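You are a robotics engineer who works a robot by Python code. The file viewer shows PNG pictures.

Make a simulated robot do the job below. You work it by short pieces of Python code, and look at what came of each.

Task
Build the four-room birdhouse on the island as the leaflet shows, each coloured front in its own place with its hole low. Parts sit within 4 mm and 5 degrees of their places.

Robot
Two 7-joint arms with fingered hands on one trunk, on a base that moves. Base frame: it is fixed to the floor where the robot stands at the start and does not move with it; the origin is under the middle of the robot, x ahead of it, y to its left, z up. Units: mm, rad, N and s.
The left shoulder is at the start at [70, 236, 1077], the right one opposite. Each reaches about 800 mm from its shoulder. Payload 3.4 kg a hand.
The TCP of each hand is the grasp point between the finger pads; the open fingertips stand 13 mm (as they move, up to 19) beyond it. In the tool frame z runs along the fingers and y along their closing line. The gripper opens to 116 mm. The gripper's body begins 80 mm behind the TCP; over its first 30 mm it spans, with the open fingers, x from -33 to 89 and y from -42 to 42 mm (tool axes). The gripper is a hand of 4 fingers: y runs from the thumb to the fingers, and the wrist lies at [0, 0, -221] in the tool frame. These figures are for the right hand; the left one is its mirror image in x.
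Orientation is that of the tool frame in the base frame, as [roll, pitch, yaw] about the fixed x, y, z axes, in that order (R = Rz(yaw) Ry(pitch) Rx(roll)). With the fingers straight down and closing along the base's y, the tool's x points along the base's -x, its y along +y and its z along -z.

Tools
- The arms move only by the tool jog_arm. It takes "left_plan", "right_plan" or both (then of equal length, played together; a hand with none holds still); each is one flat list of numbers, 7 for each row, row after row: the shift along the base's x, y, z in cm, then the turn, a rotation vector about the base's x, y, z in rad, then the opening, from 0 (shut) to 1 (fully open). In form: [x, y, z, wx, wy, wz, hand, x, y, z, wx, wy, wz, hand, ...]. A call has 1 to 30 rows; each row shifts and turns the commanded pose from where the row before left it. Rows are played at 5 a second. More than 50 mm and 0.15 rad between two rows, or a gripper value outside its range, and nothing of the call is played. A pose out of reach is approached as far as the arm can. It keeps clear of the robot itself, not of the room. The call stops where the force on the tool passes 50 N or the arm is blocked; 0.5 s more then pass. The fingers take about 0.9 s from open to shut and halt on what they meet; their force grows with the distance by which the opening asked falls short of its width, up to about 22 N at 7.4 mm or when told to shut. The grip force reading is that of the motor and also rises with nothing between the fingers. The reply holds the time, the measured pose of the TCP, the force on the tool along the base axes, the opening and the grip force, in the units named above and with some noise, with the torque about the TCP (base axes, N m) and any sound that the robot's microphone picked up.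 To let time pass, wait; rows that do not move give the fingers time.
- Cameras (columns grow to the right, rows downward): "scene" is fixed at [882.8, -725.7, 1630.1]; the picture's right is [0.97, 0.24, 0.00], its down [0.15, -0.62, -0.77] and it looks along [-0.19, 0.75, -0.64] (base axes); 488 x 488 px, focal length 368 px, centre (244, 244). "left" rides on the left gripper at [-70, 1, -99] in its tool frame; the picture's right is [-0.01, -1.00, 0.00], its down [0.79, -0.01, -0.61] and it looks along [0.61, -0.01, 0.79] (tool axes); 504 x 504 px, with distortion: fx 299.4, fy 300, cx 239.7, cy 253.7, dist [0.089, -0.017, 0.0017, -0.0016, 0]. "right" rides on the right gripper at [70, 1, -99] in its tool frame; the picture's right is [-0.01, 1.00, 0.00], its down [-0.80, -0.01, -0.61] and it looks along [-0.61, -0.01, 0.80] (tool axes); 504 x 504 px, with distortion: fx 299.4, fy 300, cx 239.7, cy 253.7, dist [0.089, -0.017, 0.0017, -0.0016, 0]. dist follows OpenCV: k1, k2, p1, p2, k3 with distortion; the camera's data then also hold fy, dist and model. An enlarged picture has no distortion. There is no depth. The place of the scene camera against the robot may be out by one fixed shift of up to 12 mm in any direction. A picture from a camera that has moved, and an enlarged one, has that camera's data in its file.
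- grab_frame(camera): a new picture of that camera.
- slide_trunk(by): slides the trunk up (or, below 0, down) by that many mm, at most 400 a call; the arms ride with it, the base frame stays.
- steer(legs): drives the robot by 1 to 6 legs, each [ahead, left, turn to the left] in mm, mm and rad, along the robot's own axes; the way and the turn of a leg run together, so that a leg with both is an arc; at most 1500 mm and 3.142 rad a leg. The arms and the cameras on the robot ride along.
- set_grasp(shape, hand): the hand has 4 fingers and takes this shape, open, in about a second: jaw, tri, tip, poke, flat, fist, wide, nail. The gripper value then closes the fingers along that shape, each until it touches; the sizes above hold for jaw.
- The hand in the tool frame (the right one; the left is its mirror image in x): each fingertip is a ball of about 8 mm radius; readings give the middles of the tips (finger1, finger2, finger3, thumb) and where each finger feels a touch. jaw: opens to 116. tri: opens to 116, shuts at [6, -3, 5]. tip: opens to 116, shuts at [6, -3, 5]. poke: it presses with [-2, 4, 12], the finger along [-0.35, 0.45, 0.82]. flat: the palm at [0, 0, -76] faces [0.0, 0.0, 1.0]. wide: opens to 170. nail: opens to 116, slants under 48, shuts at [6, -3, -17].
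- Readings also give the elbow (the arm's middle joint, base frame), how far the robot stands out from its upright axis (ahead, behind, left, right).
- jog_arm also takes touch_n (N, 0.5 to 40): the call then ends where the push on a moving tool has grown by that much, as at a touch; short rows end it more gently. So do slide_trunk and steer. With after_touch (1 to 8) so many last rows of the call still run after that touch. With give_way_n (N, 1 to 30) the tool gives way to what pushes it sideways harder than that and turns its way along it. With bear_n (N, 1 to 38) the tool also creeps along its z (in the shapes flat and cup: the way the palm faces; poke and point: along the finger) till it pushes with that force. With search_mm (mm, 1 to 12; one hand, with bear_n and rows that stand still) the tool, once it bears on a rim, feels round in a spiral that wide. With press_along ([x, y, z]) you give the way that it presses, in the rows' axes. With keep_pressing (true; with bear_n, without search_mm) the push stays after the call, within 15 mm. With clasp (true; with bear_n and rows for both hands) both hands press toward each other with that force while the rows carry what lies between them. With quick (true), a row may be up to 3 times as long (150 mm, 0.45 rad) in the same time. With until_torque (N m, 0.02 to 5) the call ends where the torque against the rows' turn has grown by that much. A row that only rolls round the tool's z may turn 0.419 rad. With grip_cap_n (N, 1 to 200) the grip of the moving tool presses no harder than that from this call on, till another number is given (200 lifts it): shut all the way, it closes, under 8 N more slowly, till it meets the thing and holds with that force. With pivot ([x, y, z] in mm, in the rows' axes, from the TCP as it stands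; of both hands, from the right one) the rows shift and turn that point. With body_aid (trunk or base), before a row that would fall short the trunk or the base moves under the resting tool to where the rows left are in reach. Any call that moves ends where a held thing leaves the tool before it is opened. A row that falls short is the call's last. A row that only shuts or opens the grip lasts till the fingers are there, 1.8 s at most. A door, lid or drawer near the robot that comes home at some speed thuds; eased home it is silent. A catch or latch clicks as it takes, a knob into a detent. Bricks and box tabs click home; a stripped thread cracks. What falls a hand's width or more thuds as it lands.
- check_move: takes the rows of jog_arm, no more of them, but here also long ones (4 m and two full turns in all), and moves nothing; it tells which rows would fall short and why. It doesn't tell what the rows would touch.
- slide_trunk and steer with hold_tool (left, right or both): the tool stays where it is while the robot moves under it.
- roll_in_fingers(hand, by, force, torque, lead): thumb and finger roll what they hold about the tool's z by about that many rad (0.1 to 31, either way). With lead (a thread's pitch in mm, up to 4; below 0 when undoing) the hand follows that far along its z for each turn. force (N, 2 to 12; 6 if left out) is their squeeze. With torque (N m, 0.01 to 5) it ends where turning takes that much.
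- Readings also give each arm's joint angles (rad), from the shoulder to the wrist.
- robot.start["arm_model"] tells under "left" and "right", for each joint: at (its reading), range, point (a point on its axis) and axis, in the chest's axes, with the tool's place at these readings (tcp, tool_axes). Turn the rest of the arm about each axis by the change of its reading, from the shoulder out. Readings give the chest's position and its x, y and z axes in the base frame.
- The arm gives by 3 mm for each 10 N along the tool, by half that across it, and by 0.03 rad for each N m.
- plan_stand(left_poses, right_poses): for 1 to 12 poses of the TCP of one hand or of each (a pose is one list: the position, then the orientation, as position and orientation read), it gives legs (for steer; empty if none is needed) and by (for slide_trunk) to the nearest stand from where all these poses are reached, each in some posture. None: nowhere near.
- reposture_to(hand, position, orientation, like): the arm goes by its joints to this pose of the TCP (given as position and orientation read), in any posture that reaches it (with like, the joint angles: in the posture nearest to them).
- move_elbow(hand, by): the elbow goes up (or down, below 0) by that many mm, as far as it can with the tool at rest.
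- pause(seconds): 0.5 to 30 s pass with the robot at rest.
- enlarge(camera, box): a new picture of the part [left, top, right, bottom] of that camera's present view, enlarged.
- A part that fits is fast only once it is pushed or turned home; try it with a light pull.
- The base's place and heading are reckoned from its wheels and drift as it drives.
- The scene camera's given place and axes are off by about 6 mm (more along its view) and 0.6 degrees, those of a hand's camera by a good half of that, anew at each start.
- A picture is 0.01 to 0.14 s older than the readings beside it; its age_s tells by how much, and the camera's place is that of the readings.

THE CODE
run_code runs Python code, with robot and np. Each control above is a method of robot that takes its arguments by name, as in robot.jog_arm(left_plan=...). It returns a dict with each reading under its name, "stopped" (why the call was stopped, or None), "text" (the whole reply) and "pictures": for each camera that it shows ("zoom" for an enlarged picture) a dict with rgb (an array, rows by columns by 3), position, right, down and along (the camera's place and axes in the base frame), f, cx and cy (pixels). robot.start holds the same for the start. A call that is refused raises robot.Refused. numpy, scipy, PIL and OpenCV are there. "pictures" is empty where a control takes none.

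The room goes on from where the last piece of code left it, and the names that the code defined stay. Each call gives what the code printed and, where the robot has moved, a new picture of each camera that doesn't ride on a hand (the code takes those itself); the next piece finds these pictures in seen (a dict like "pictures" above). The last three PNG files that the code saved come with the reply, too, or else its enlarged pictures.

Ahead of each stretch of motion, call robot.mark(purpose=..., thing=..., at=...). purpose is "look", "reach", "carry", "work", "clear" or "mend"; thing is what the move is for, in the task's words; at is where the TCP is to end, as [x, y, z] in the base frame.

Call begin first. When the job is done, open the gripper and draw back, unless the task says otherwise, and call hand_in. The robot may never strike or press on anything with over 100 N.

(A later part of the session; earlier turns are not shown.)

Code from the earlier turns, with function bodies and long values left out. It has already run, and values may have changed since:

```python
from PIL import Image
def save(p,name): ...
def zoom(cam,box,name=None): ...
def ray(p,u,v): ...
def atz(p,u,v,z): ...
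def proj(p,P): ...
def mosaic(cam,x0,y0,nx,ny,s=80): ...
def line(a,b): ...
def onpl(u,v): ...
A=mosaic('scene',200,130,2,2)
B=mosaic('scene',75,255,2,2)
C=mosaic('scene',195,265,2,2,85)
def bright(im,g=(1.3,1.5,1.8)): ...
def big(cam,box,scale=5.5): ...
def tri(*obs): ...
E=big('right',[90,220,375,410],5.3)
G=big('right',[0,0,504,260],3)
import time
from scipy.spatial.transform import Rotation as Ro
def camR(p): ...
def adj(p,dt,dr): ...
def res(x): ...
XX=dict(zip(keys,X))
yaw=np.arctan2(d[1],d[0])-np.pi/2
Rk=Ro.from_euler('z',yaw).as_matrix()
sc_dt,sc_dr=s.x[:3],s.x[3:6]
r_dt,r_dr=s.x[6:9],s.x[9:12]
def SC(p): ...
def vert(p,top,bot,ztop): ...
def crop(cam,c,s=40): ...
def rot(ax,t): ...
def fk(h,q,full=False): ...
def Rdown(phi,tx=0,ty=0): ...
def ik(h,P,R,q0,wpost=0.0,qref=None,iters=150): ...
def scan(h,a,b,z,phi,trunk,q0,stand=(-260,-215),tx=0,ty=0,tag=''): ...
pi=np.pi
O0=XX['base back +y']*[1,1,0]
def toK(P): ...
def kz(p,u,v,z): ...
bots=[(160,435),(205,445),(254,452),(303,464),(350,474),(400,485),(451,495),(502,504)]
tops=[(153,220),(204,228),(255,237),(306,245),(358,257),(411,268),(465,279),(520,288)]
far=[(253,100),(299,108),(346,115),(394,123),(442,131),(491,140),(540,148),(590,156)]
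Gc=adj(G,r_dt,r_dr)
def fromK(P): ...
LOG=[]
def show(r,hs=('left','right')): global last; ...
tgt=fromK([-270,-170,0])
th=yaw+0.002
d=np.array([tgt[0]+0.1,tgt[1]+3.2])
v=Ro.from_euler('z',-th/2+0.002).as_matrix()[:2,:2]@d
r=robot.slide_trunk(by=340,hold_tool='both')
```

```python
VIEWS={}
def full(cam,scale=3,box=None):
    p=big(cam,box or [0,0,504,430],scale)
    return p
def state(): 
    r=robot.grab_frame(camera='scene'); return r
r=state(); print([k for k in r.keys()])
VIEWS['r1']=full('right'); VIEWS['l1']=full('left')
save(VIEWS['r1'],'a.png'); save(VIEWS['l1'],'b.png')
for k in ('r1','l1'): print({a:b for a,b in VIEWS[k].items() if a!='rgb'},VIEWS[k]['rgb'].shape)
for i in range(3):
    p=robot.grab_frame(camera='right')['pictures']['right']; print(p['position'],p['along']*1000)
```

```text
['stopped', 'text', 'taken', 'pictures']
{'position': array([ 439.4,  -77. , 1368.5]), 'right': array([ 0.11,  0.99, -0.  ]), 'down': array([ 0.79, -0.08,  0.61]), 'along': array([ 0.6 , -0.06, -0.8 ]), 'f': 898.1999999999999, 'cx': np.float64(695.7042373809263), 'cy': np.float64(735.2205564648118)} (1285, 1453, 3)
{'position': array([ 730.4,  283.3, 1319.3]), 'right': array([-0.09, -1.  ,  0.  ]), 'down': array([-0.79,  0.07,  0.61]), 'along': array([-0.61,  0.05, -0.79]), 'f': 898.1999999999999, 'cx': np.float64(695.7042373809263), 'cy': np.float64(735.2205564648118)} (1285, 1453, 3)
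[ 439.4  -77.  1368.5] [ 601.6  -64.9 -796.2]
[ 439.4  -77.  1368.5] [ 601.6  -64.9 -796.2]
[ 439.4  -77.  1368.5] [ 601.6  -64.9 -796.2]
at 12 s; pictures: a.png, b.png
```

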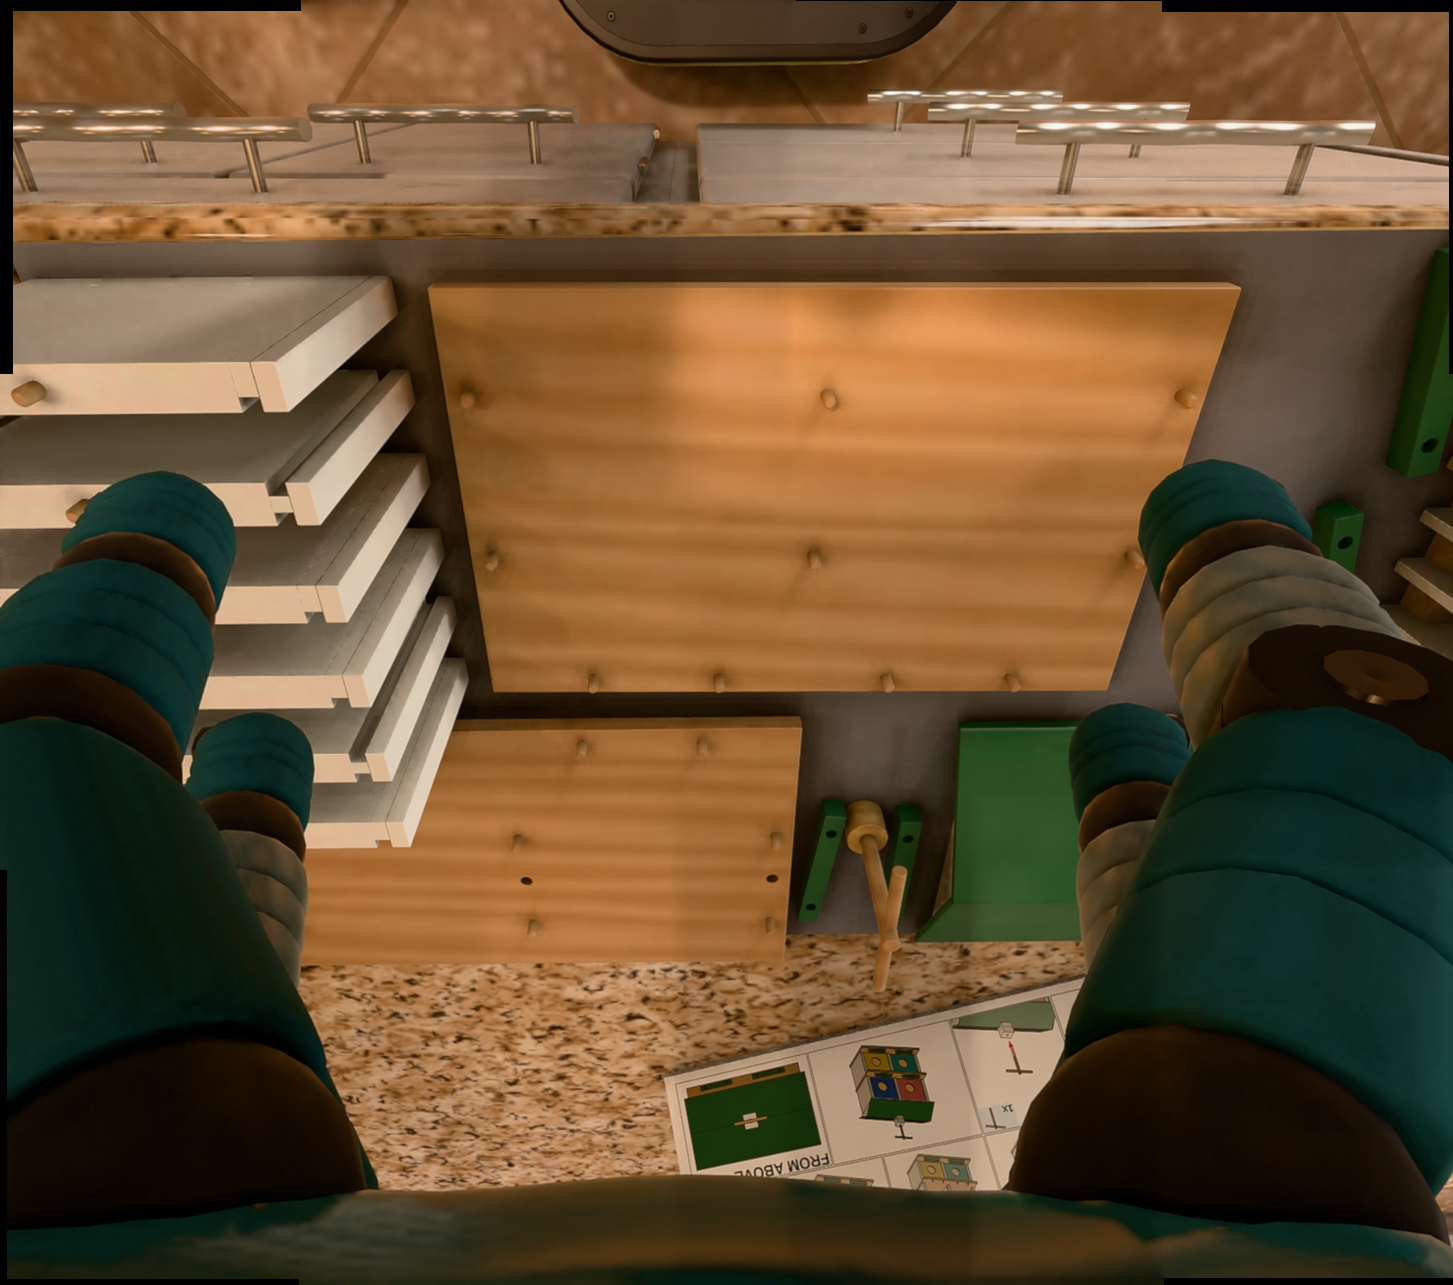

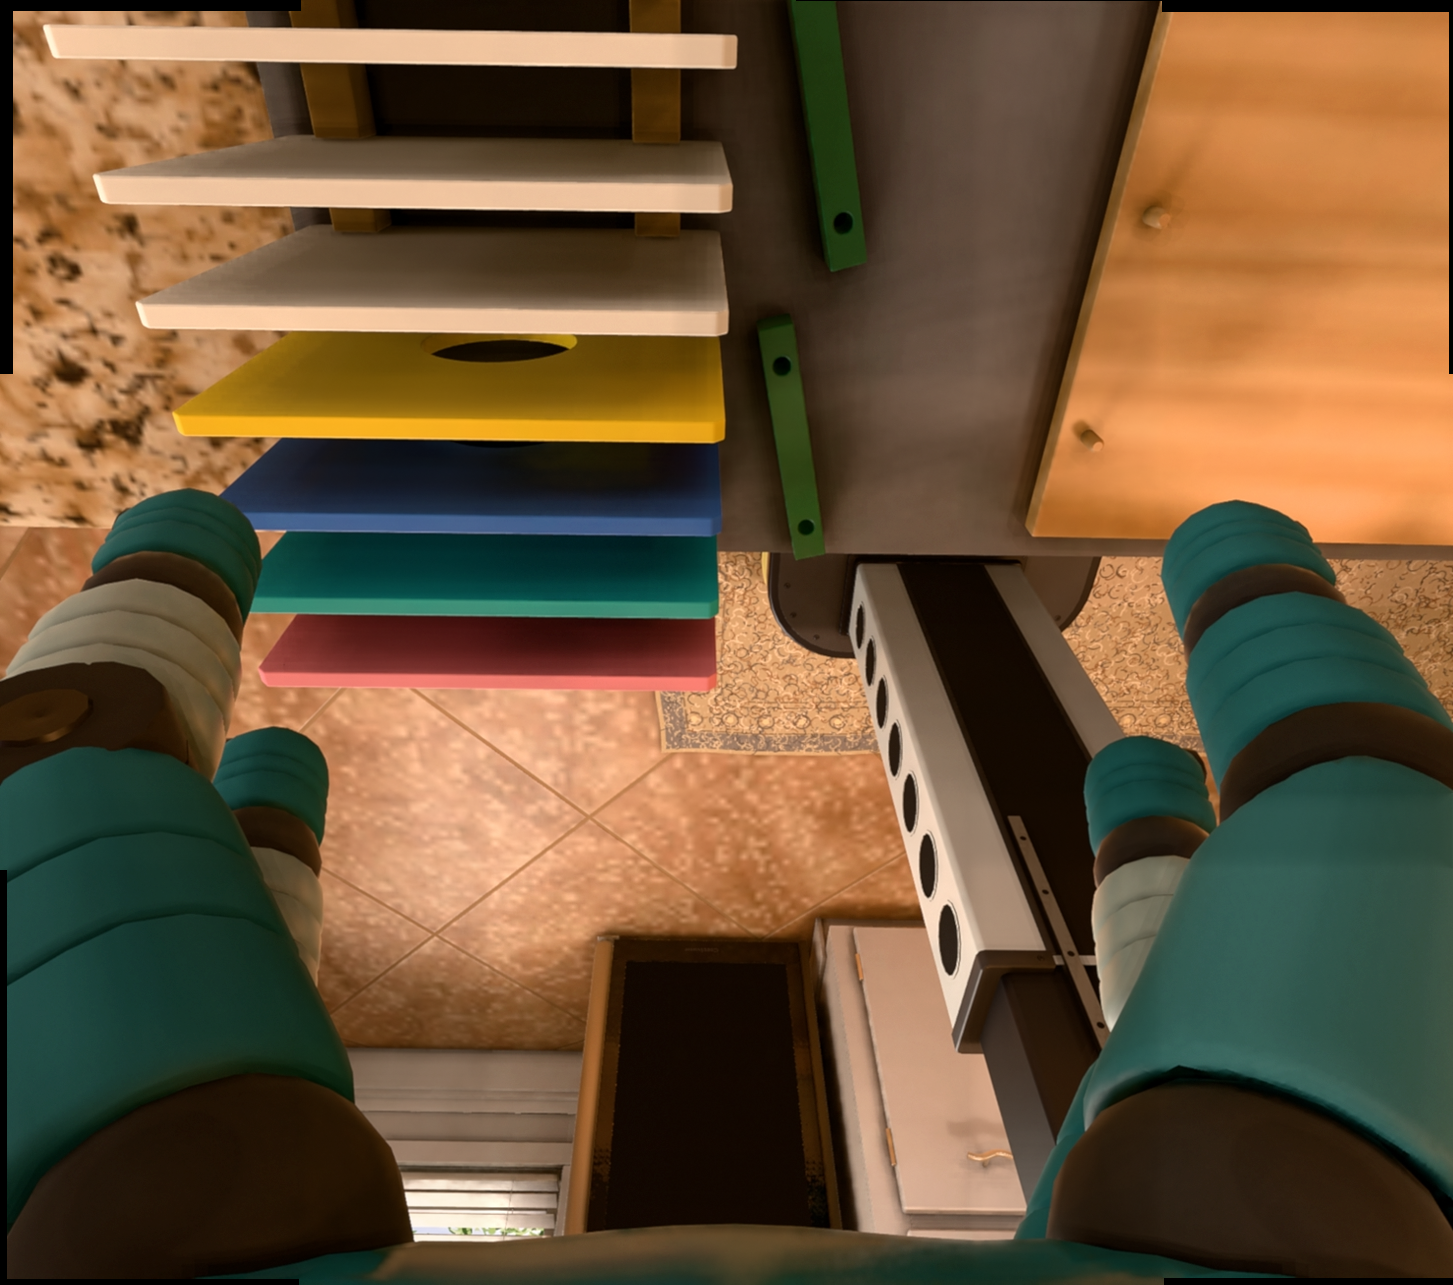

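```python
lib=r'''
import numpy as np, cv2
from scipy.spatial.transform import Rotation as Ro
from scipy.optimize import least_squares
from scipy.ndimage import map_coordinates
def Rz(t): c,s=np.cos(t),np.sin(t); return np.array([[c,-s,0],[s,c,0],[0,0,1.]])
def RV(v): return Ro.from_rotvec(v).as_matrix()
def box_edges(lo,hi,which='tvb',m=1.5):
    x0,y0,z0=lo;x1,y1,z1=hi;E=[]
    for c,z in (('t',z1),('b',z0)):
        if c in which:
            E+=[((x0+m,y0,z),(x1-m,y0,z)),((x0+m,y1,z),(x1-m,y1,z)),((x0,y0+m,z),(x0,y1-m,z)),((x1,y0+m,z),(x1,y1-m,z))]
    if 'v' in which:
        E+=[((x,y,z0+m),(x,y,z1-m)) for x in (x0,x1) for y in (y0,y1)]
    return E
def shape(kind,D):
    """edges and occluding boxes (lo,hi,R,t) in the body's frame: origin = middle of top face, x = long axis"""
    I=(np.eye(3),np.zeros(3))
    if kind in('base','floor'):
        lo=(-D['pL']/2,-D['pW']/2,-D['pT']);hi=(D['pL']/2,D['pW']/2,0)
        return box_edges(lo,hi,'t'),[(lo,hi)+I]
    if kind in('wall','mid'):
        L,T,H=D['wL']/2,D['wT']/2,D['wH']; lo=(-L,-T,-H);hi=(L,T,0)
        E=[((-L+22,s*T,z),(L-22,s*T,z)) for s in(-1,1) for z in (0,-H)]
        E+=[((s*L,-T+2,z),(s*L,T-2,z)) for s in(-1,1) for z in (0,-H)]
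        E+=box_edges(lo,hi,'v',3)
        return E,[(lo,hi)+I]
    if kind=='panel':
        lo=(-D['nL']/2,-D['nT']/2,-D['nH']);hi=(D['nL']/2,D['nT']/2,0)
        E=[e for e in box_edges(lo,hi,'tvb',6) if abs(e[0][1]-e[1][1])<1e-9]
        return E,[(lo,hi)+I]
    if kind=='perch':
        lo=(-D['cL']/2,-D['cW']/2,-D['cH']);hi=(D['cL']/2,D['cW']/2,0)
        return box_edges(lo,hi,'tvb',2),[(lo,hi)+I]
    if kind=='roof':  # origin: middle of ridge line
        L,W,H=D['rL']/2,D['rW']/2,D['rH'];c=D['ch']/2;ct=D['cT']
        E=[((-L+3,s*W,-H),(L-3,s*W,-H)) for s in(-1,1)]+[((t*L,s*3,-3*H/W),(t*L,s*(W-3),-H+3*H/W)) for s in(-1,1) for t in(-1,1)]
        E+=box_edges((-c,-c,-6),(c,c,ct),'tv',2)
        th=np.arctan2(H,W);l=np.hypot(H,W)
        return E,[((-c,-c,-12),(c,c,ct))+I,((-L,0,-6),(L,l,0),RV([-th,0,0]),np.zeros(3)),((-L,-l,-6),(L,0,0),RV([th,0,0]),np.zeros(3))]
    if kind=='T':
        return [],[((-7,-7,-110),(7,7,0))+I,((-52,-6,-14),(52,6,-1))+I,((-16,-16,-110),(16,16,-80))+I]
def bodyT(p): return RV([p[3],p[4],0])@Rz(p[5]),np.array(p[:3],float)
def pinproj(cam,P):
    c=(P-cam['t'])@cam['R']; z=np.maximum(c[:,2],1e-3)
    return np.c_[cam['cx']+cam['f']*c[:,0]/z,cam['cy']+cam['f']*c[:,1]/z],c[:,2]
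def occluded(o,P,boxes,caps=()):
    occ=np.zeros(len(P),bool)
    for lo,hi,R,t in boxes:
        oo=(o-t)@R;dd=(P-t)@R-oo; dd=np.where(np.abs(dd)<1e-9,1e-9,dd)
        t0=(np.array(lo)-oo)/dd;t1=(np.array(hi)-oo)/dd
        a=np.minimum(t0,t1).max(1);b=np.maximum(t0,t1).min(1)
        occ|=(a<b)&(b>0)&(a<1)
    d=P-o;n=np.linalg.norm(d,axis=1);u=d/n[:,None]
    for c,r in caps:
        s=np.clip(u@(c-o),0,n); occ|=np.linalg.norm(o+u*s[:,None]-c,axis=1)<r
    return occ
def world_boxes(BODY,D,own=None,grow=1.2):
    out=[]
    for k,b in BODY.items():
        R,t=bodyT(b['p']); g=-0.15 if k==own else grow
        for lo,hi,Rb,tb in shape(b['kind'],D)[1]: out.append((np.array(lo)-g,np.array(hi)+g,R@Rb,R@tb+t))
    return out
def samples(cam,name,BODY,D,step=10,caps=(),grow=1.2):
    b=BODY[name];R,t=bodyT(b['p']);E=np.array(shape(b['kind'],D)[0],float)
    if not len(E): return None
    Ew=E@R.T+t; ei=[];ss=[]
    for i,(a,c) in enumerate(Ew):
        uv,z=pinproj(cam,np.array([a,c])); n=int(min(max(np.linalg.norm(uv[1]-uv[0])/step,1),40))
        ei+=[i]*n;ss+=list((np.arange(n)+.5)/n)
    ei=np.array(ei);ss=np.array(ss);P=Ew[ei,0]+(Ew[ei,1]-Ew[ei,0])*ss[:,None]
    dr=Ew[ei,1]-Ew[ei,0];dr/=np.linalg.norm(dr,axis=1)[:,None]
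    uv,z=pinproj(cam,P);uv2,_=pinproj(cam,P+dr*0.5);tn=uv2-uv;ln=np.linalg.norm(tn,axis=1);tn/=np.maximum(ln,1e-9)[:,None]
    H,W=cam['rgb'].shape[:2]
    Pn=P+(cam['t']-P)/np.linalg.norm(cam['t']-P,axis=1)[:,None]*2.5
    ok=(z>20)&(uv[:,0]>18)&(uv[:,0]<W-18)&(uv[:,1]>18)&(uv[:,1]<H-18)&(ln>0.08*cam['f']/np.maximum(z,1))
    ok&=~occluded(cam['t'],P,[bb for bb,k in zip(world_boxes(BODY,D,name,grow),[k for k,b2 in BODY.items() for _ in shape(b2['kind'],D)[1]]) if k==name],caps)
    ok&=~occluded(cam['t'],Pn,world_boxes({k:v for k,v in BODY.items() if k!=name},D,None,grow))
    return dict(name=name,ei=ei[ok],s=ss[ok],uv=uv[ok],tn=tn[ok],z=z[ok])
def find(cam,S,w=5,thr=0.035):
    if 'log' not in cam['cache']: cam['cache']['log']=cv2.GaussianBlur(np.log(cam['rgb'].astype(np.float32)+25),(0,0),0.8)
    I=cam['cache']['log'];uv=S['uv'];tn=S['tn'];nr=np.c_[-tn[:,1],tn[:,0]]
    off=np.arange(-w-1.5,w+1.51,0.5);al=np.arange(-4,4.1,2)
    pts=uv[:,None,None,:]+nr[:,None,None,:]*off[None,:,None,None]+tn[:,None,None,:]*al[None,None,:,None]-0.5
    prof=np.stack([map_coordinates(I[...,c],[pts[...,1],pts[...,0]],order=1,mode='nearest').mean(2) for c in range(3)],-1)
    g=np.linalg.norm(prof[:,4:]-prof[:,:-4],axis=2)/2;o=off[2:-2]
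    pk=(g[:,1:-1]>=g[:,:-2])&(g[:,1:-1]>g[:,2:])&(g[:,1:-1]>thr)
    sc=np.where(pk,np.sqrt(g[:,1:-1])*np.exp(-0.5*(o[1:-1]/(0.6*w))**2),0);j=sc.argmax(1);ok=sc.max(1)>0;j=j+1;i=np.arange(len(uv))
    den=g[i,j-1]-2*g[i,j]+g[i,j+1];d=o[j]+0.5*0.5*(g[i,j-1]-g[i,j+1])/np.where(np.abs(den)<1e-9,-1,den)
    return dict(name=S['name'],ei=S['ei'][ok],s=S['s'][ok],uv=(uv+nr*d[:,None])[ok],nr=nr[ok],z=S['z'][ok],d=d[ok])
def edge_res(cam,M,BODY,D):
    b=BODY[M['name']];R,t=bodyT(b['p']);Ew=np.array(shape(b['kind'],D)[0],float)@R.T+t
    P=Ew[M['ei'],0]+(Ew[M['ei'],1]-Ew[M['ei'],0])*M['s'][:,None]
    uv,z=pinproj(cam,P); return ((uv-M['uv'])*M['nr']).sum(1)
def overlay(cam,BODY,D,names=None,caps=(),gain=None,step=5,pts=None):
    im=cam['rgb'].copy()
    if gain is not None: im=np.clip(im*np.array(gain),0,255).astype(np.uint8)
    im=np.ascontiguousarray(im)
    for k in names or BODY:
        S=samples(cam,k,BODY,D,step,caps)
        if S is None: continue
        for u,v in S['uv']: cv2.circle(im,(int((u-.5)*16),int((v-.5)*16)),14,(255,0,255),-1,cv2.LINE_AA,4)
    if pts is not None:
        for u,v in pinproj(cam,np.array(pts,float))[0]:
            if abs(u)<1e4 and abs(v)<1e4: cv2.drawMarker(im,(int(round(u-.5)),int(round(v-.5))),(0,255,255),cv2.MARKER_CROSS,9,1)
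    return im
'''
open('lib.py','w').write(lib); exec(lib)
DIM=dict(pL=350,pW=210,pT=12,wL=160.5,wT=16,wH=138.5,nL=154,nT=6,nH=137,cL=100,cW=16,cH=16,rL=376,rW=197,rH=55,ch=41,cT=28)
BODY={'base':dict(kind='base',p=[105,-175,945.7,0,0,pi/2]),'floor':dict(kind='floor',p=[336.5,-348.5,951.5,0,0,pi/2+0.0075])}
for i,a in enumerate([6.7,46.8,86.9,127.4,167,206.8]): BODY[f'w{i+1}']=dict(kind='mid' if i in(1,4) else 'wall',p=[a,-450.3,1066.4,0,0,pi/2+0.003])
for n,a in zip(['red','teal','blue','yellow','b1','b2','b3','b4'],[-2.5,25.5,53.7,82,110.6,139.5,168,196.5]): BODY[n]=dict(kind='panel',p=[a,219,1064.5,0,0,pi/2])
for n,p in zip(['c1','c2','c3','c4'],[(34.5,109,.225),(153,107.5,.26),(357.5,-151.7,-.12),(362.3,-97.5,0)]): BODY[n]=dict(kind='perch',p=[p[0],p[1],943.7,0,0,p[2]])
BODY['roof']=dict(kind='roof',p=[338.5,112,992.5,0,0,pi/2+0.01]); BODY['T']=dict(kind='T',p=[322,-127,1036,0,0,0])
# calibration: robot frame -> K ; corrections of cameras
CAL=dict(rob=np.array([O0[0],O0[1],0,yaw]),scene=np.r_[sc_dt,sc_dr],right=np.zeros(6),left=np.zeros(6))
SCN=dict(O=O0.copy(),R=Rk.copy())
def RK(): return Rz(CAL['rob'][3]),np.array(CAL['rob'][:3])
def toK(P): R,o=RK(); return (np.array(P,float)-o)@R
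def fromK(P): R,o=RK(); return np.array(P,float)@R.T+o
def camK(v):
    Rc=v['Rc']; t=np.array(v['position'],float); c=CAL[v['cam']]
    if v['cam']=='scene':
        R=SCN['R'].T@RV(c[3:])@Rc; t=(t+c[:3]-SCN['O'])@SCN['R']
    else:
        c=c+v['n']; t=t+Rc@c[:3]; Rc=Rc@RV(c[3:]); R0,o=RK(); R=R0.T@Rc; t=(t-o)@R0
    return dict(R=R,t=t,f=v['f'],cx=v['cx'],cy=v['cy'],rgb=v['rgb'],cache=v['cache'])
def toolK(r,h):
    R0,o=RK(); return R0.T@Ro.from_euler('xyz',r[h+'_orientation']).as_matrix(),toK(r[h+'_position'])
def handcaps(r,h):
    R,t=toolK(r,h); caps=[]
    for tip in r[h+'_fingertips']:
        tip=np.array(tip); b=np.array([np.sign(tip[0])*19,np.sign(tip[1])*30,-80])
        for s in np.linspace(0,1,14):
            c=tip+(b-tip)*s; c[1]+=np.sign(tip[1])*10*np.sin(pi*s); caps.append((R@c+t,11+6*min(s*3,1)))
    for z in np.arange(-85,-260,-20): caps.append((R@[0,0,z]+t,48 if z<-100 else 36))
    return caps
def mkview(p,cam,r=None):
    v=dict(p); v.update(cam=cam,Rc=camR(p),n=np.zeros(6),cache={},r={k:x for k,x in (r or last).items() if k not in('pictures','text')},body={k:dict(kind=b['kind'],p=list(b['p'])) for k,b in BODY.items()}); return v
def vcaps(v): return handcaps(v['r'],'left')+handcaps(v['r'],'right')
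VIEWS['r1']=mkview(VIEWS['r1'],'right'); VIEWS['l1']=mkview(VIEWS['l1'],'left')
VIEWS['s1']=mkview(big('scene',[80,135,372,445],5.5),'scene')
for k,f in (('r1','a.png'),('s1','b.png')):
    v=VIEWS[k]; Image.fromarray(overlay(camK(v),BODY,DIM,caps=vcaps(v),gain=(1.3,1.5,1.8) if k[0]=='s' else None)).save(f)
```

```text
at 12 s; pictures: a.png, b.png
```

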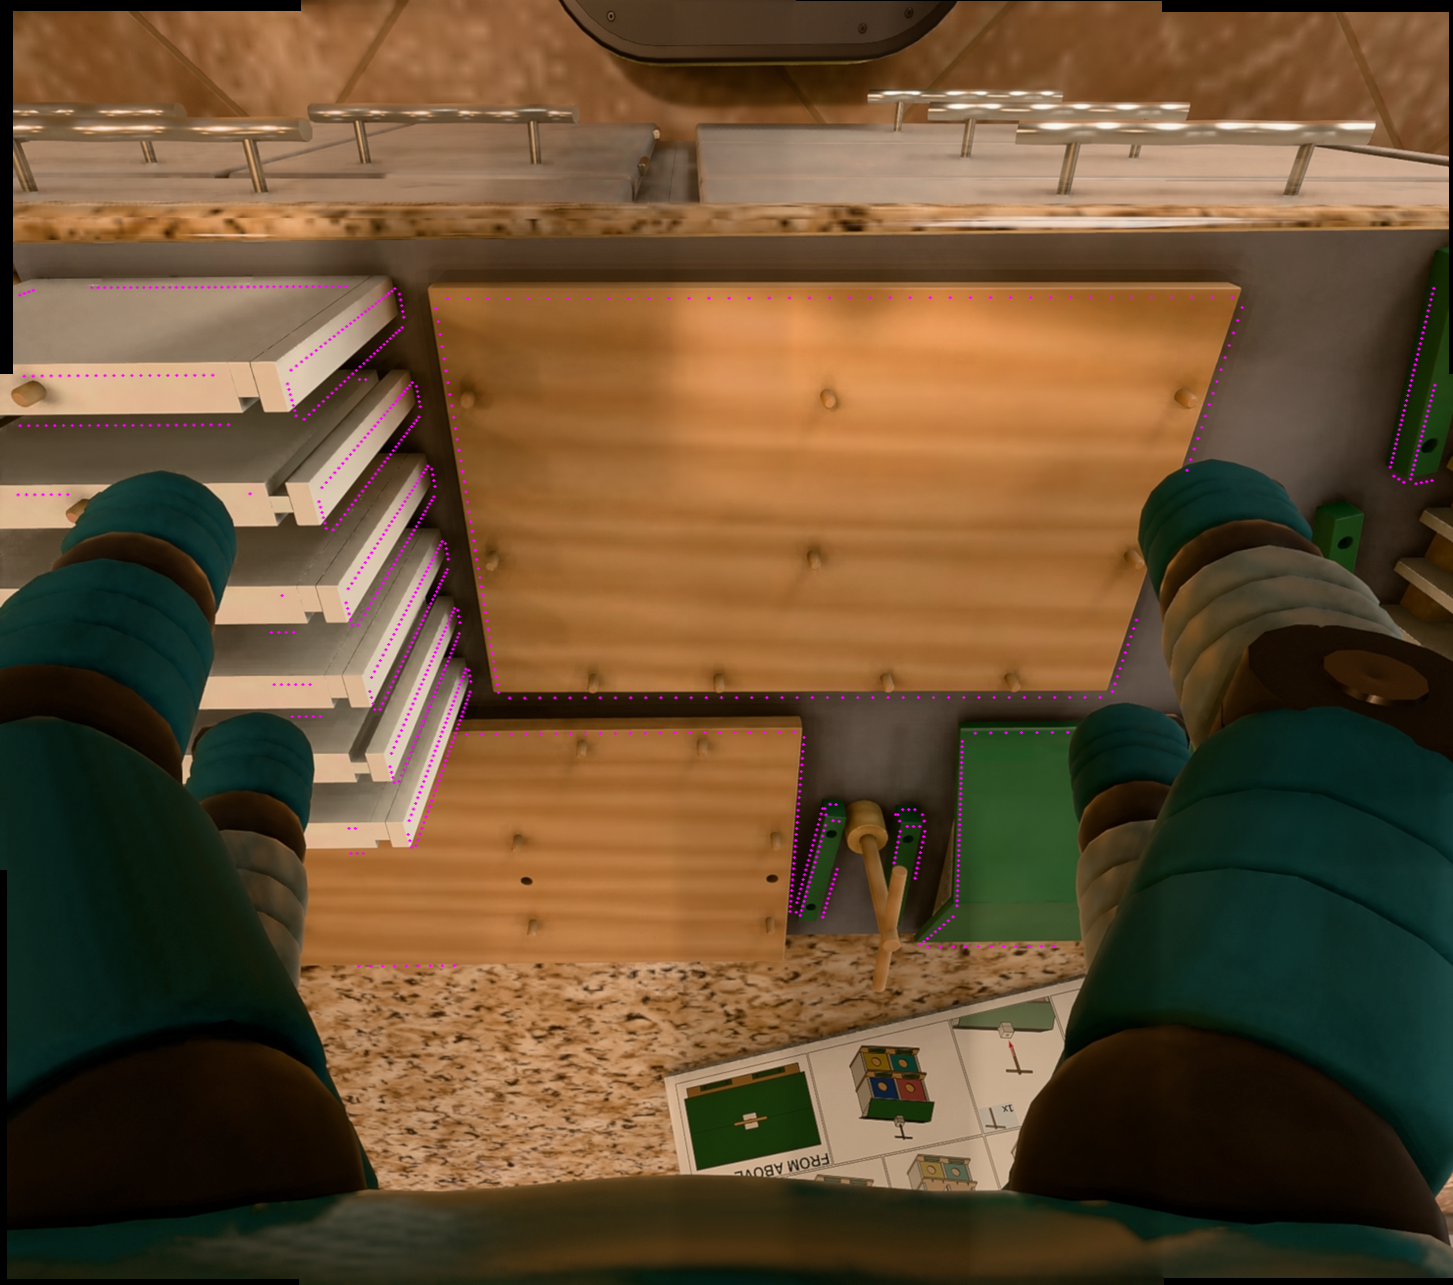

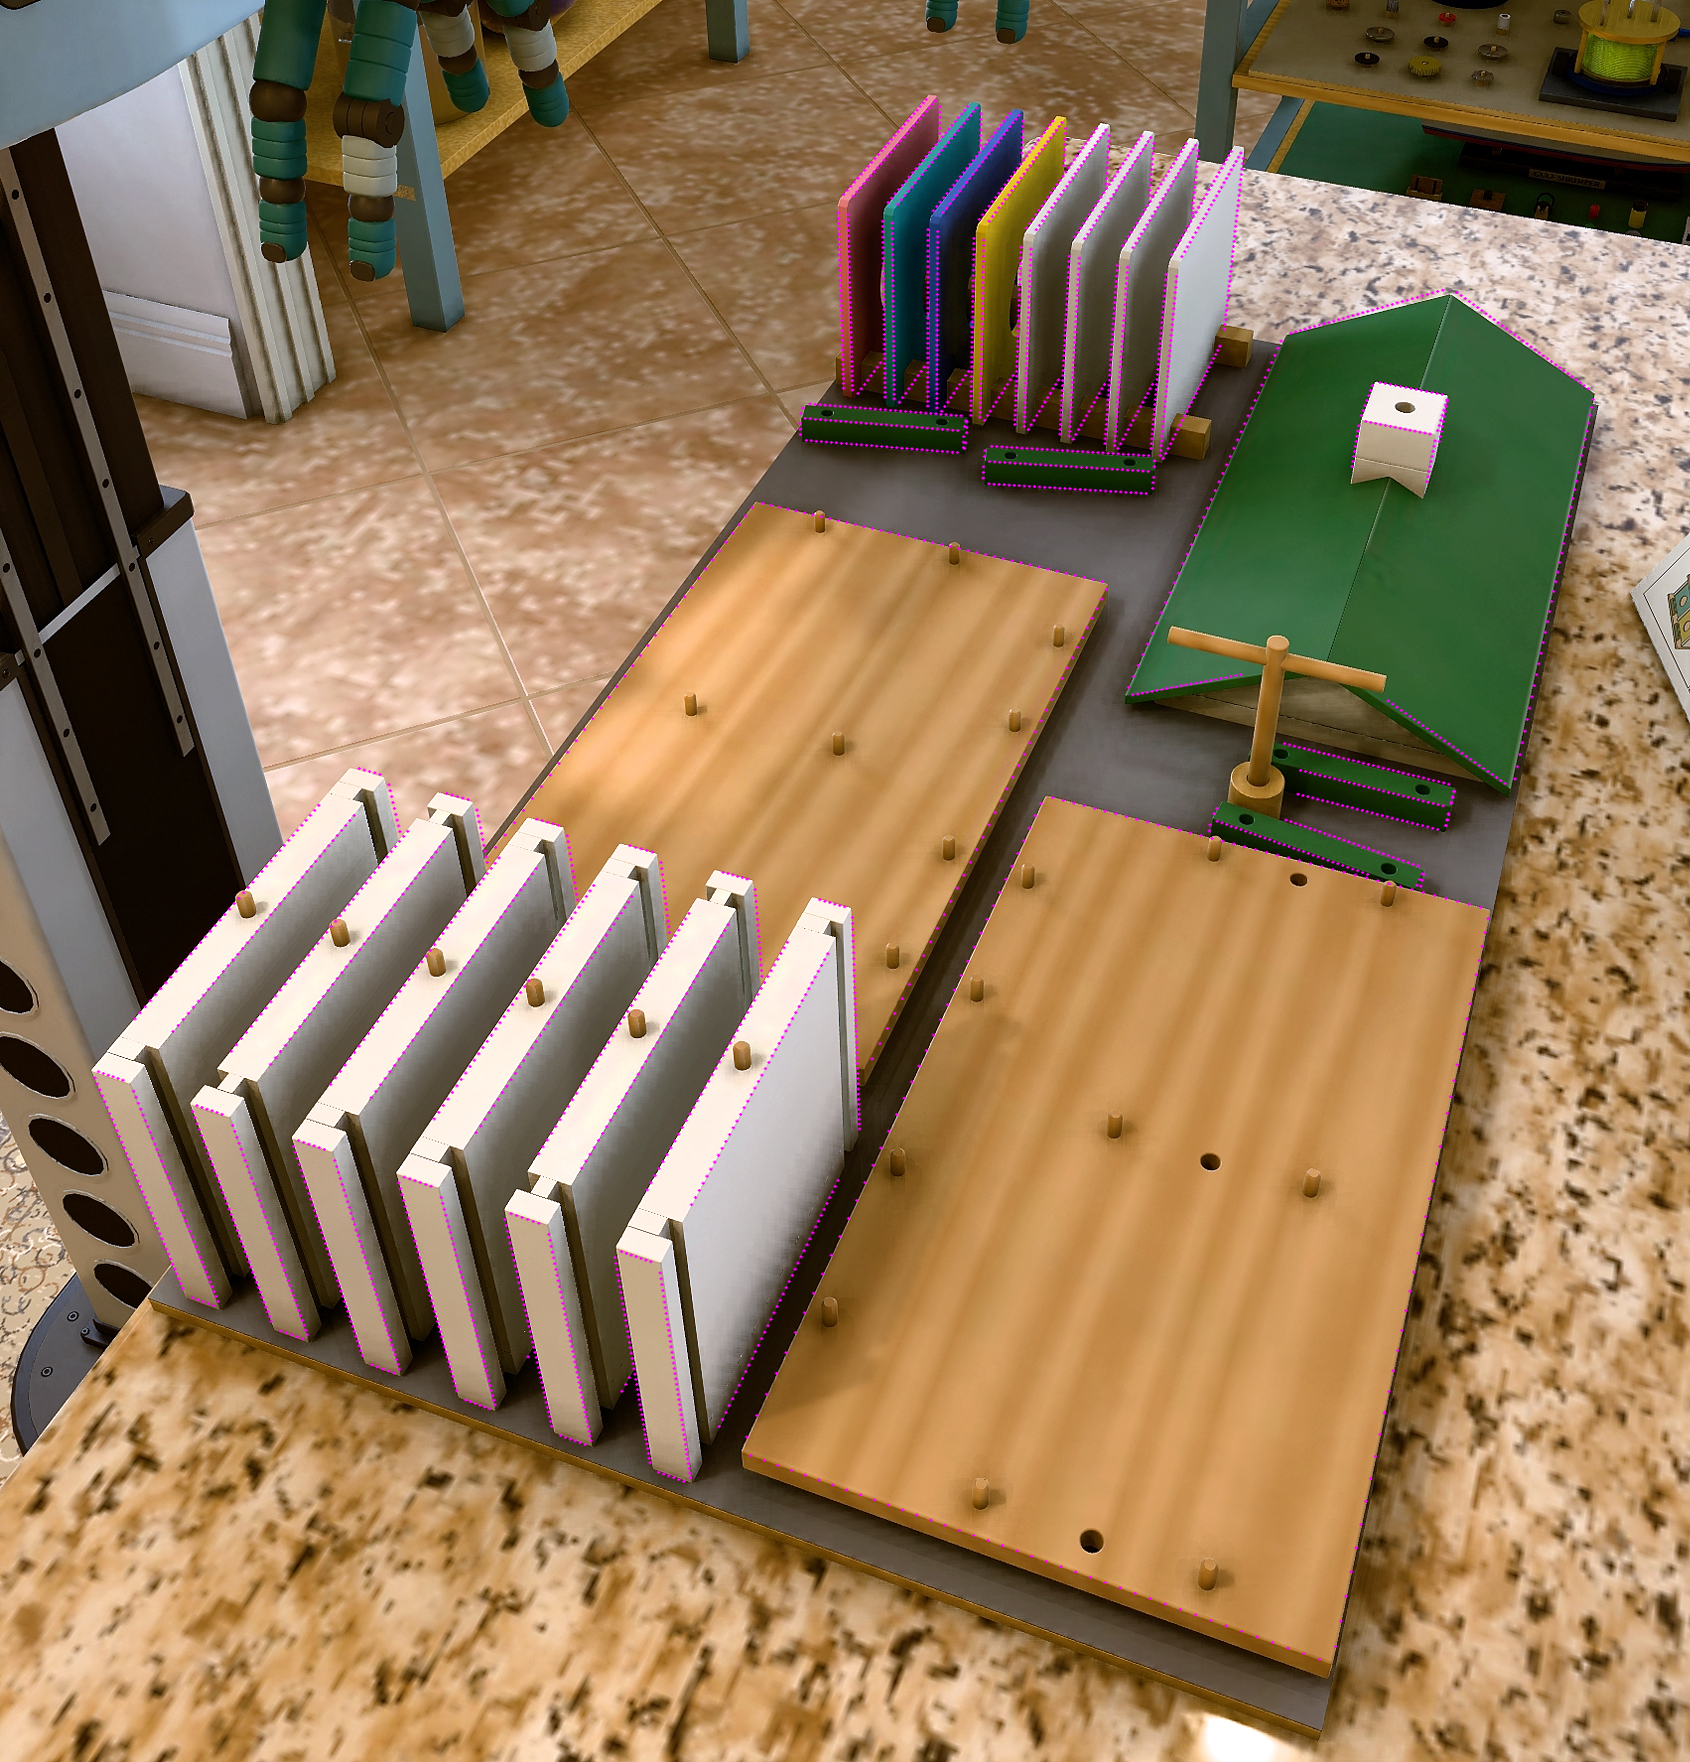

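```python
lib2=r'''
def solve(views,params,names=None,ws=(5,3),step=12,sig=1.0,extra=None,verbose=True,own=False,pts=None):
    """params: list of (container,index,prior,sigma). own: use each view's own snapshot of bodies"""
    for w in ws:
        MS=[]
        for v in views:
            cam=camK(v);caps=vcaps(v);Bd=v['body'] if own else BODY
            for k in (names or [k for k in Bd if not Bd[k].get('nofit')]):
                if k not in Bd: continue
                S=samples(cam,k,Bd,DIM,step,caps)
                if S is None or not len(S['ei']): continue
                M=find(cam,S,w)
                if len(M['ei']): MS.append((v,M))
        def setp(x):
            for (c,i,p0,s),xi in zip(params,x): c[i]=xi
        def f(x,parts=False):
            setp(x);cams={id(v):camK(v) for v in views}
            if extra: extra()
            r=[edge_res(cams[id(v)],M,v['body'] if own else BODY,DIM) for v,M in MS]
            if parts: return r
            r=np.concatenate(r)/sig; r=np.sign(r)*np.sqrt(2*np.log1p(r*r/2))*0.5
            return np.r_[r,[(xi-p0)/s for (c,i,p0,s),xi in zip(params,x)]]
        x0=np.array([c[i] for c,i,_,_ in params],float)
        sc=np.array([min(s,1.0) if s>0.2 else min(s,0.003) for _,_,_,s in params])
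        def jac(x):
            f0=f(x);J=np.zeros((len(f0),len(x)))
            for j in range(len(x)):
                xx=x.copy();xx[j]+=sc[j]*1e-2;J[:,j]=(f(xx)-f0)/(sc[j]*1e-2)
            return J
        s=least_squares(f,x0,jac=jac,x_scale=sc,max_nfev=12,xtol=1e-4,ftol=1e-5);rr=f(s.x,True)
    cov=np.sqrt(np.abs(np.diag(np.linalg.pinv(s.jac.T@s.jac))))
    if verbose:
        for v in views:
            a=[r for (vv,M),r in zip(MS,rr) if vv is v]
            if a: a=np.concatenate(a);print(' ',v['cam'],'n',len(a),'med',round(float(np.median(np.abs(a))),2),'in1px',round(float((np.abs(a)<1).mean()),2))
    return cov
def P_(c,idx,sig,prior=None):
    idx=list(idx); sig=sig if hasattr(sig,'__len__') else [sig]*len(idx)
    return [(c,i,c[i] if prior is None else prior,s) for i,s in zip(idx,sig)]
def align_pts(v,P,uv):
    def f(x):
        v['n'][:]=x; return np.r_[(pinproj(camK(v),np.array(P,float))[0]-np.array(uv)).ravel(),x[:3]/5,x[3:]/0.01]
    s=least_squares(f,v['n'].copy(),x_scale=[1,1,1,.003,.003,.003]);f(s.x);return s.fun[:-6]
'''
open('lib2.py','w').write(lib2); exec(lib2)
VIEWS['r0']=mkview(E,'right',robot.start)
VIEWS['r0']['n'][:]=np.r_[camR(E).T@r_dt,camR(E).T@r_dr]
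print(align_pts(VIEWS['r1'],[(0,0,945.7),(209.5,0,945.7),(209.5,-350.5,945.7),(0,-350.5,945.7),(14.5,-370.5,1066.4),(214.5,-369.7,1066.4),(231,-174,951.5)],[(1241,288),(1108,690),(494,691),(429,288),(289,411),(411,846),(802,729)]))
print(align_pts(VIEWS['l1'],[(0,0,945.7),(44.4,-12.3,957),(124.3,-12.3,957),(68.4,116.8,943.7),(0.6,101.3,943.7),(119,98.5,943.7),(168,142.5,1063),(168,296,1063),(-2.5,142.5,1063)],[(1034,534),(1097,443),(1164,218),(782,365),(806,526),(843,222),(735,52),(47,41),(715,683)]))
for k in ('r1','l1'): print(VIEWS[k]['n']*[1,1,1,1e3,1e3,1e3])
t0=time.time()
vs=[VIEWS[k] for k in ('s1','r0','r1','l1')]
prm=P_(CAL['scene'],range(6),[10,10,10,.02,.02,.02])
for v in vs[1:]: prm+=P_(v['n'],range(6),[5,5,5,.01,.01,.01])
prm+=P_(DIM,[k for k in DIM if k not in('pL','pT')],3)
for k,b in BODY.items():
    if k in('base','T'): continue
    prm+=P_(b['p'],[0,1,2,5],[2,2,1.5,.02])
    if b['kind']=='panel': prm+=P_(b['p'],[4],[.02])
cov=solve(vs,prm,ws=(4,2.5),step=16)
print(time.time()-t0,{k:round(float(x),2) for k,x in DIM.items()})
for k,b in BODY.items(): print(k,np.array(b['p'][:3]),np.array(b['p'][3:])*1000)
for v in vs[1:]: print(v['n']*[1,1,1,1e3,1e3,1e3])
print(CAL['scene']*[1,1,1,1e3,1e3,1e3])
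```

```text
[ 0.71 -0.41 -0.06  0.37  0.4   0.55 -0.79  0.89  1.46  0.15 -2.04  0.01 -0.23 -1.75]
[-0.55 -0.65  2.1   0.42  1.3  -1.84 -1.49  1.58 -1.58  0.62 -2.02  0.02  0.52  0.89  0.88 -0.72 -0.35 -0.21]
[0.97 5.29 1.52 3.84 1.89 0.86]
[ 1.71 -4.07  1.3  -0.53 -7.83  0.47]
  scene n 1242 med 0.17 in1px 0.98
  right n 248 med 0.28 in1px 0.93
  right n 377 med 0.25 in1px 0.93
  left n 672 med 0.21 in1px 0.95
11.924017906188965 {'pL': 350.0, 'pW': 209.83, 'pT': 12.0, 'wL': 159.74, 'wT': 15.98, 'wH': 139.07, 'nL': 155.23, 'nT': 6.06, 'nH': 136.56, 'cL': 99.84, 'cW': 14.79, 'cH': 17.06, 'rL': 374.97, 'rW': 196.17, 'rH': 52.61, 'ch': 40.12, 'cT': 31.14}
base [ 105.  -175.   945.7] [   0.     0.  1570.8]
floor [ 337.69 -347.06  951.43] [   0.      0.   1579.88]
w1 [   7.93 -450.45 1066.55] [   0.      0.   1580.94]
w2 [  47.82 -450.07 1066.27] [   0.     0.  1581.4]
w3 [  87.84 -449.76 1066.26] [   0.      0.   1581.01]
w4 [ 127.85 -449.42 1066.23] [   0.      0.   1580.61]
w5 [ 167.82 -449.02 1066.17] [   0.      0.   1580.16]
w6 [ 207.77 -448.5  1065.97] [   0.     0.  1581.1]
red [  -3.15  219.15 1064.29] [   0.      0.75 1580.42]
teal [  25.28  219.53 1064.36] [   0.      0.88 1579.62]
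blue [  53.8   219.57 1064.37] [   0.      0.25 1579.36]
yellow [  82.25  219.53 1064.31] [   0.     -1.32 1579.04]
b1 [ 110.9   219.87 1064.6 ] [   0.      0.46 1578.86]
b2 [ 139.31  220.31 1064.49] [   0.      0.6  1578.31]
b3 [ 167.82  219.81 1064.62] [   0.     -1.16 1578.44]
b4 [ 196.53  219.34 1064.81] [   0.      0.74 1579.94]
c1 [ 35.52 108.85 943.69] [  0.     0.   239.21]
c2 [153.44 107.82 943.68] [  0.     0.   267.23]
c3 [ 358.37 -150.54  943.34] [   0.      0.   -127.21]
c4 [363.12 -96.13 943.47] [ 0.    0.   -3.06]
roof [338.48 112.25 989.97] [   0.      0.   1579.64]
T [ 322 -127 1036] [0 0 0]
[-1.09  1.99  1.44  3.4   6.88  4.19]
[-1.37  3.83  2.98  1.25  7.77  0.85]
[ 1.58 -1.82  1.06  6.73 -5.81 -4.22]
[-1.49 -2.93 -3.33 -2.52 -8.79  8.91]
at 12 s; pictures: none, as the robot has not moved
```

```python
lib3=r'''
def pose(h,r=None):
    R,t=toolK(r or last,h); return t,R
def phi_of(R): return np.arctan2(R[1,0],R[0,0])
def path(h,wps,v=32,w=0.13,n=None,ease=True,g0=None,start=None):
    """wps: list of (pos K, R or None, opening mm or None, corner radius). returns list of (pos,R,g)"""
    p0,R0=start or pose(h); g=GRIP[h] if g0 is None else g0
    Ps=[p0];Rs=[R0];Gs=[g];rad=[0]
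    for wp in wps:
        wp=list(wp)+[None]*(4-len(wp))
        Ps.append(np.array(wp[0],float));Rs.append(Rs[-1] if wp[1] is None else wp[1]);Gs.append(Gs[-1] if wp[2] is None else wp[2]);rad.append(wp[3] or 0)
    m=len(Ps)-1;Ps=np.array(Ps);rv=[Ro.from_matrix(Rs[i+1]@Rs[i].T).as_rotvec() for i in range(m)]
    L=[np.linalg.norm(Ps[i+1]-Ps[i]) for i in range(m)]
    us=np.linspace(0,m,200*m+1);pts=[];Rr=[];gg=[]
    for u in us:
        i=min(int(u),m-1);s=u-i;P=Ps[i]+(Ps[i+1]-Ps[i])*s
        j=int(round(u))
        if 0<j<m and rad[j]>0 and L[j-1]>1e-6 and L[j]>1e-6:
            fa=min(rad[j]/L[j-1],.5);fb=min(rad[j]/L[j],.5)
            if -fa<u-j<fb:
                t=(u-j+fa)/fa/2 if u<j else .5+(u-j)/fb/2
                a=Ps[j]+(Ps[j-1]-Ps[j])*fa;c=Ps[j]+(Ps[j+1]-Ps[j])*fb;P=(1-t)**2*a+2*t*(1-t)*Ps[j]+t*t*c
        pts.append(P);Rr.append((i,s));gg.append(Gs[i]+(Gs[i+1]-Gs[i])*s)
    pts=np.array(pts);dl=np.linalg.norm(np.diff(pts,axis=0),axis=1)/v
    da=np.array([np.linalg.norm(rv[min(k//200,m-1)])/200/w for k in range(len(dl))])
    T=np.r_[0,np.cumsum(np.maximum(np.maximum(dl,da),1e-6))]
    N=n or max(int(np.ceil(T[-1]+(2 if ease else 0))),1)
    sp=np.ones(N)
    if ease and N>=5: sp[[0,-1]]=0.3;sp[[1,-2]]=0.7
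    elif ease and N>=3: sp[[0,-1]]=0.55
    ts=np.cumsum(sp)/sp.sum()*T[-1];out=[]
    for t in ts:
        u=np.interp(t,T,us);i=min(int(u),m-1);s=u-i
        out.append((np.array([np.interp(u,us,pts[:,c]) for c in range(3)]),RV(rv[i]*s)@Rs[i],np.interp(u,us,gg)))
    return out
def rows(h,pth,start=None):
    p,R=start or pose(h);R0,_=RK();out=[]
    for P,Rn,g in pth:
        out+=list(R0@(P-p)/10)+list(R0@Ro.from_matrix(Rn@R.T).as_rotvec())+[float(np.clip(g/GMAX[h],0,1))];p,R=P,Rn
    return [round(float(x),5) for x in out]
def rep(r,hs):
    global last; last=r; LOG.append({k:v for k,v in r.items() if k!='pictures'})
    print('t',r['clock'],'stopped:',r['stopped'])
    for h in hs:
        p,R=pose(h,r);tl=np.cross([0,0,-1],R[:,2])
        print(f" {h} K={p.round(1)} phi={phi_of(R):.4f} tilt={(tl[:2]*1000).round(1)} F={(RK()[0].T@r[h+'_force']).round(1)} T={(RK()[0].T@r[h+'_wrist_torque']).round(2)} w={r[h+'_gripper_width']} g={r[h+'_grip_force']} q={np.round(r[h+'_joint angles'],2)}")
    known=('clock','left_','right_','trunk travel','robot x','stands out','chest','stops so far')
    extra=[l for l in r['text'].split('\n') if not l.startswith(known) and l!=r['stopped']]
    std=('position','orientation','force','wrist_torque','gripper_width','grip_force','shape','fingertips','joint angles','elbow')
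    extra+=[f'{k}={x}' for k,x in r.items() if k.startswith(tuple(h+'_' for h in hs)) and k.split('_',1)[1] not in std]
    if extra: print('  ',extra)
def play(plans,**kw):
    """plans: dict hand->path"""
    N=max(len(p) for p in plans.values());a={}
    for h,p in plans.items():
        p=list(p)+[p[-1]]*(N-len(p));a[h]=rows(h,p)
    for i in range(0,N,30):
        r=robot.jog_arm(**{h+'_plan':x[7*i:7*(i+30)] for h,x in a.items()},**kw)
        if r['stopped']: break
    for h,p in plans.items(): GRIP[h]=p[-1][2]
    rep(r,list(plans));return r
def go(h,wps,v=32,w=0.13,n=None,ease=True,hold=0,**kw):
    p=path(h,wps,v,w,n,ease);return play({h:p+[p[-1]]*hold},**kw)
def check(h,wps,**kw):
    p=path(h,wps,v=120,w=0.4,ease=False);r=robot.check_move(**{h+'_plan':rows(h,p)});print(len(p),r['text']);return r
def mark(purpose,thing,atK): robot.mark(purpose=purpose,thing=thing,at=[float(x) for x in fromK(atK).round()])
def snap(cam,box=None,scale=None):
    if cam=='scene': return mkview(big('scene',box or [80,135,372,445],scale or 5.5),'scene')
    return mkview(big(cam,box or [0,0,504,430],scale or 3),cam)
def view(v,fn,c=None,half=300,gain=None,ov=True,pts=None,k=1.0,names=None,own=False):
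    cam=camK(v);gain=gain if gain is not None else ((1.25,1.45,1.75) if v['cam']=='scene' else None)
    im=overlay(cam,(v['body'] if own else BODY) if ov else {},DIM,names=names,caps=vcaps(v),gain=gain,pts=pts,step=9)
    if c is not None:
        u,vv=pinproj(cam,np.array([c],float))[0][0].astype(int) if len(c)==3 else c
        hx,hy=half if hasattr(half,'__len__') else (half,half)
        x0,y0=max(u-hx,0),max(vv-hy,0);im=im[y0:vv+hy,x0:u+hx];print(fn,'offset',x0,y0,'k',k)
    if k!=1: im=cv2.resize(im,None,fx=k,fy=k,interpolation=cv2.INTER_AREA if k<1 else cv2.INTER_CUBIC)
    if fn: Image.fromarray(im).save(fn)
    return im
'''
open('lib3.py','w').write(lib3); exec(lib3)
GRIP=dict(left=116.,right=116.);GMAX=dict(left=116.,right=116.)
# take the common part of the per-view corrections as a first guess of robot->K and hand-eye
def calib(vs,ws=(3,2.5),own=True,verbose=True):
    prm=[(CAL['rob'],i,p0,s) for i,p0,s in zip(range(4),[O0[0],O0[1],0,yaw],[8,8,5,.02])]
    for h in('left','right'):
        if any(v['cam']==h for v in vs): prm+=P_(CAL[h],range(6),[2.5,2.5,2.5,.005,.005,.005],0)
    for v in vs: prm+=P_(v['n'],range(6),[.3,.3,.3,.0012,.0012,.0012],0)
    # linear stage: keep every view's pose, move the common part into CAL
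    tg=[camK(v) for v in vs]
    def f(x):
        for (c,i,_,_),xi in zip(prm,x): c[i]=xi
        r=[]
        for v,c0 in zip(vs,tg):
            c=camK(v);r+=list((c['t']-c0['t'])/0.05)+list(Ro.from_matrix(c['R']@c0['R'].T).as_rotvec()/0.0001)
        return np.r_[r,[(xi-p0)/s for (c,i,p0,s),xi in zip(prm,x)]]
    s=least_squares(f,[c[i] for c,i,_,_ in prm],x_scale=[s for _,_,_,s in prm]);f(s.x)
    cov=solve(vs,prm,ws=ws,step=22,own=own,verbose=verbose)
    sc=np.array([1,1,1,1e3,1e3,1e3])
    print('rob',CAL['rob'][:3],round(CAL['rob'][3],4),'+-',cov[:3]);print('L',CAL['left']*sc,'R',CAL['right']*sc)
    if verbose:
        for v in vs: print('  n',v['cam'],v['n']*sc)
for v in VIEWS.values(): v['body']={k:dict(kind=b['kind'],p=list(b['p'])) for k,b in BODY.items()}
calib([VIEWS['r1'],VIEWS['l1']])
rep(last,['left','right'])
p6=np.array(BODY['w6']['p'][:3])
check('right',[(p6+[0,0,45],Rdown(-pi/2+0.01),30)])
```

```text
right n 290 med 0.3 in1px 0.93
  left n 481 med 0.22 in1px 0.95
rob [546.08 151.46   1.  ] -0.1074 +- [1.74 1.79 1.68]
L [ 0.23  0.43  1.48  6.34 -6.38 -2.36] R [0.44 2.08 0.36 1.   5.98 2.2 ]
  n right [0.01 0.03 0.01 0.01 0.32 0.1 ]
  n left [-0.01 -0.01  0.01  0.28 -0.38 -0.16]
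t 11.9 stopped: None
 left K=[  98.2  148.  1218.7] phi=-3.1288 tilt=[-1.6  2. ] F=[-0.5 -0.5 -0.5] T=[-0.    0.01  0.  ] w=116.0 g=0.0 q=[-0.33  2.14  0.22  2.13  1.97 -1.17  2.21]
 right K=[ -11.7 -237.9 1268.2] phi=-3.1298 tilt=[-1.6  1. ] F=[-0.2 -0.   0.3] T=[ 0.01  0.02 -0.03] w=115.9 g=0.0 q=[ 2.76  0.37 -2.23  2.36  2.47 -0.94 -0.28]
4 every row is in reach
right fingertips at the last pose, as now bent (base frame): [[635.0, -329.0, 1109.0], [639.0, -291.0, 1109.0], [770.0, -304.0, 1108.0], [766.0, -342.0, 1108.0]]
at 12 s; pictures: scene
```

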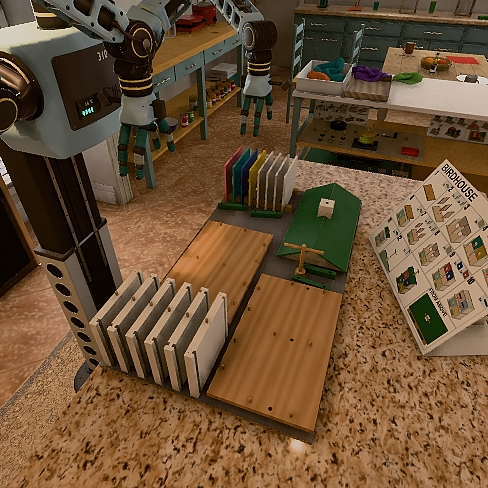

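```python
mark('reach','side wall',p6+[0,0,-9])
go('right',[(p6+[0,0,95],Rdown(-pi/2+0.01),85)],v=38,w=0.14)
VIEWS['r2']=snap('right'); view(VIEWS['r2'],'a.png',k=0.7)
print(last['right_elbow'],last['right_fingertips'])
```

```text
t 15.9 stopped: None
 right K=[ 205.7 -448.7 1163.4] phi=-1.5616 tilt=[ 0.  -1.6] F=[-0.2 -0.4 -0.3] T=[-0.03 -0.01 -0.05] w=85.6 g=0.0 q=[ 1.96  0.94 -2.17  1.71  1.76 -1.26 -2.47]
   ["right joints allow a turn about the tool's z of: [5.411, -0.524]"]
[443.3, -452.2, 1472.1] [[19.3, 51.4, 3.9], [-18.6, 49.6, 3.7], [-19.4, -50.9, 4.9], [18.4, -50.6, 4.5]]
at 16 s; pictures: scene, a.png
```

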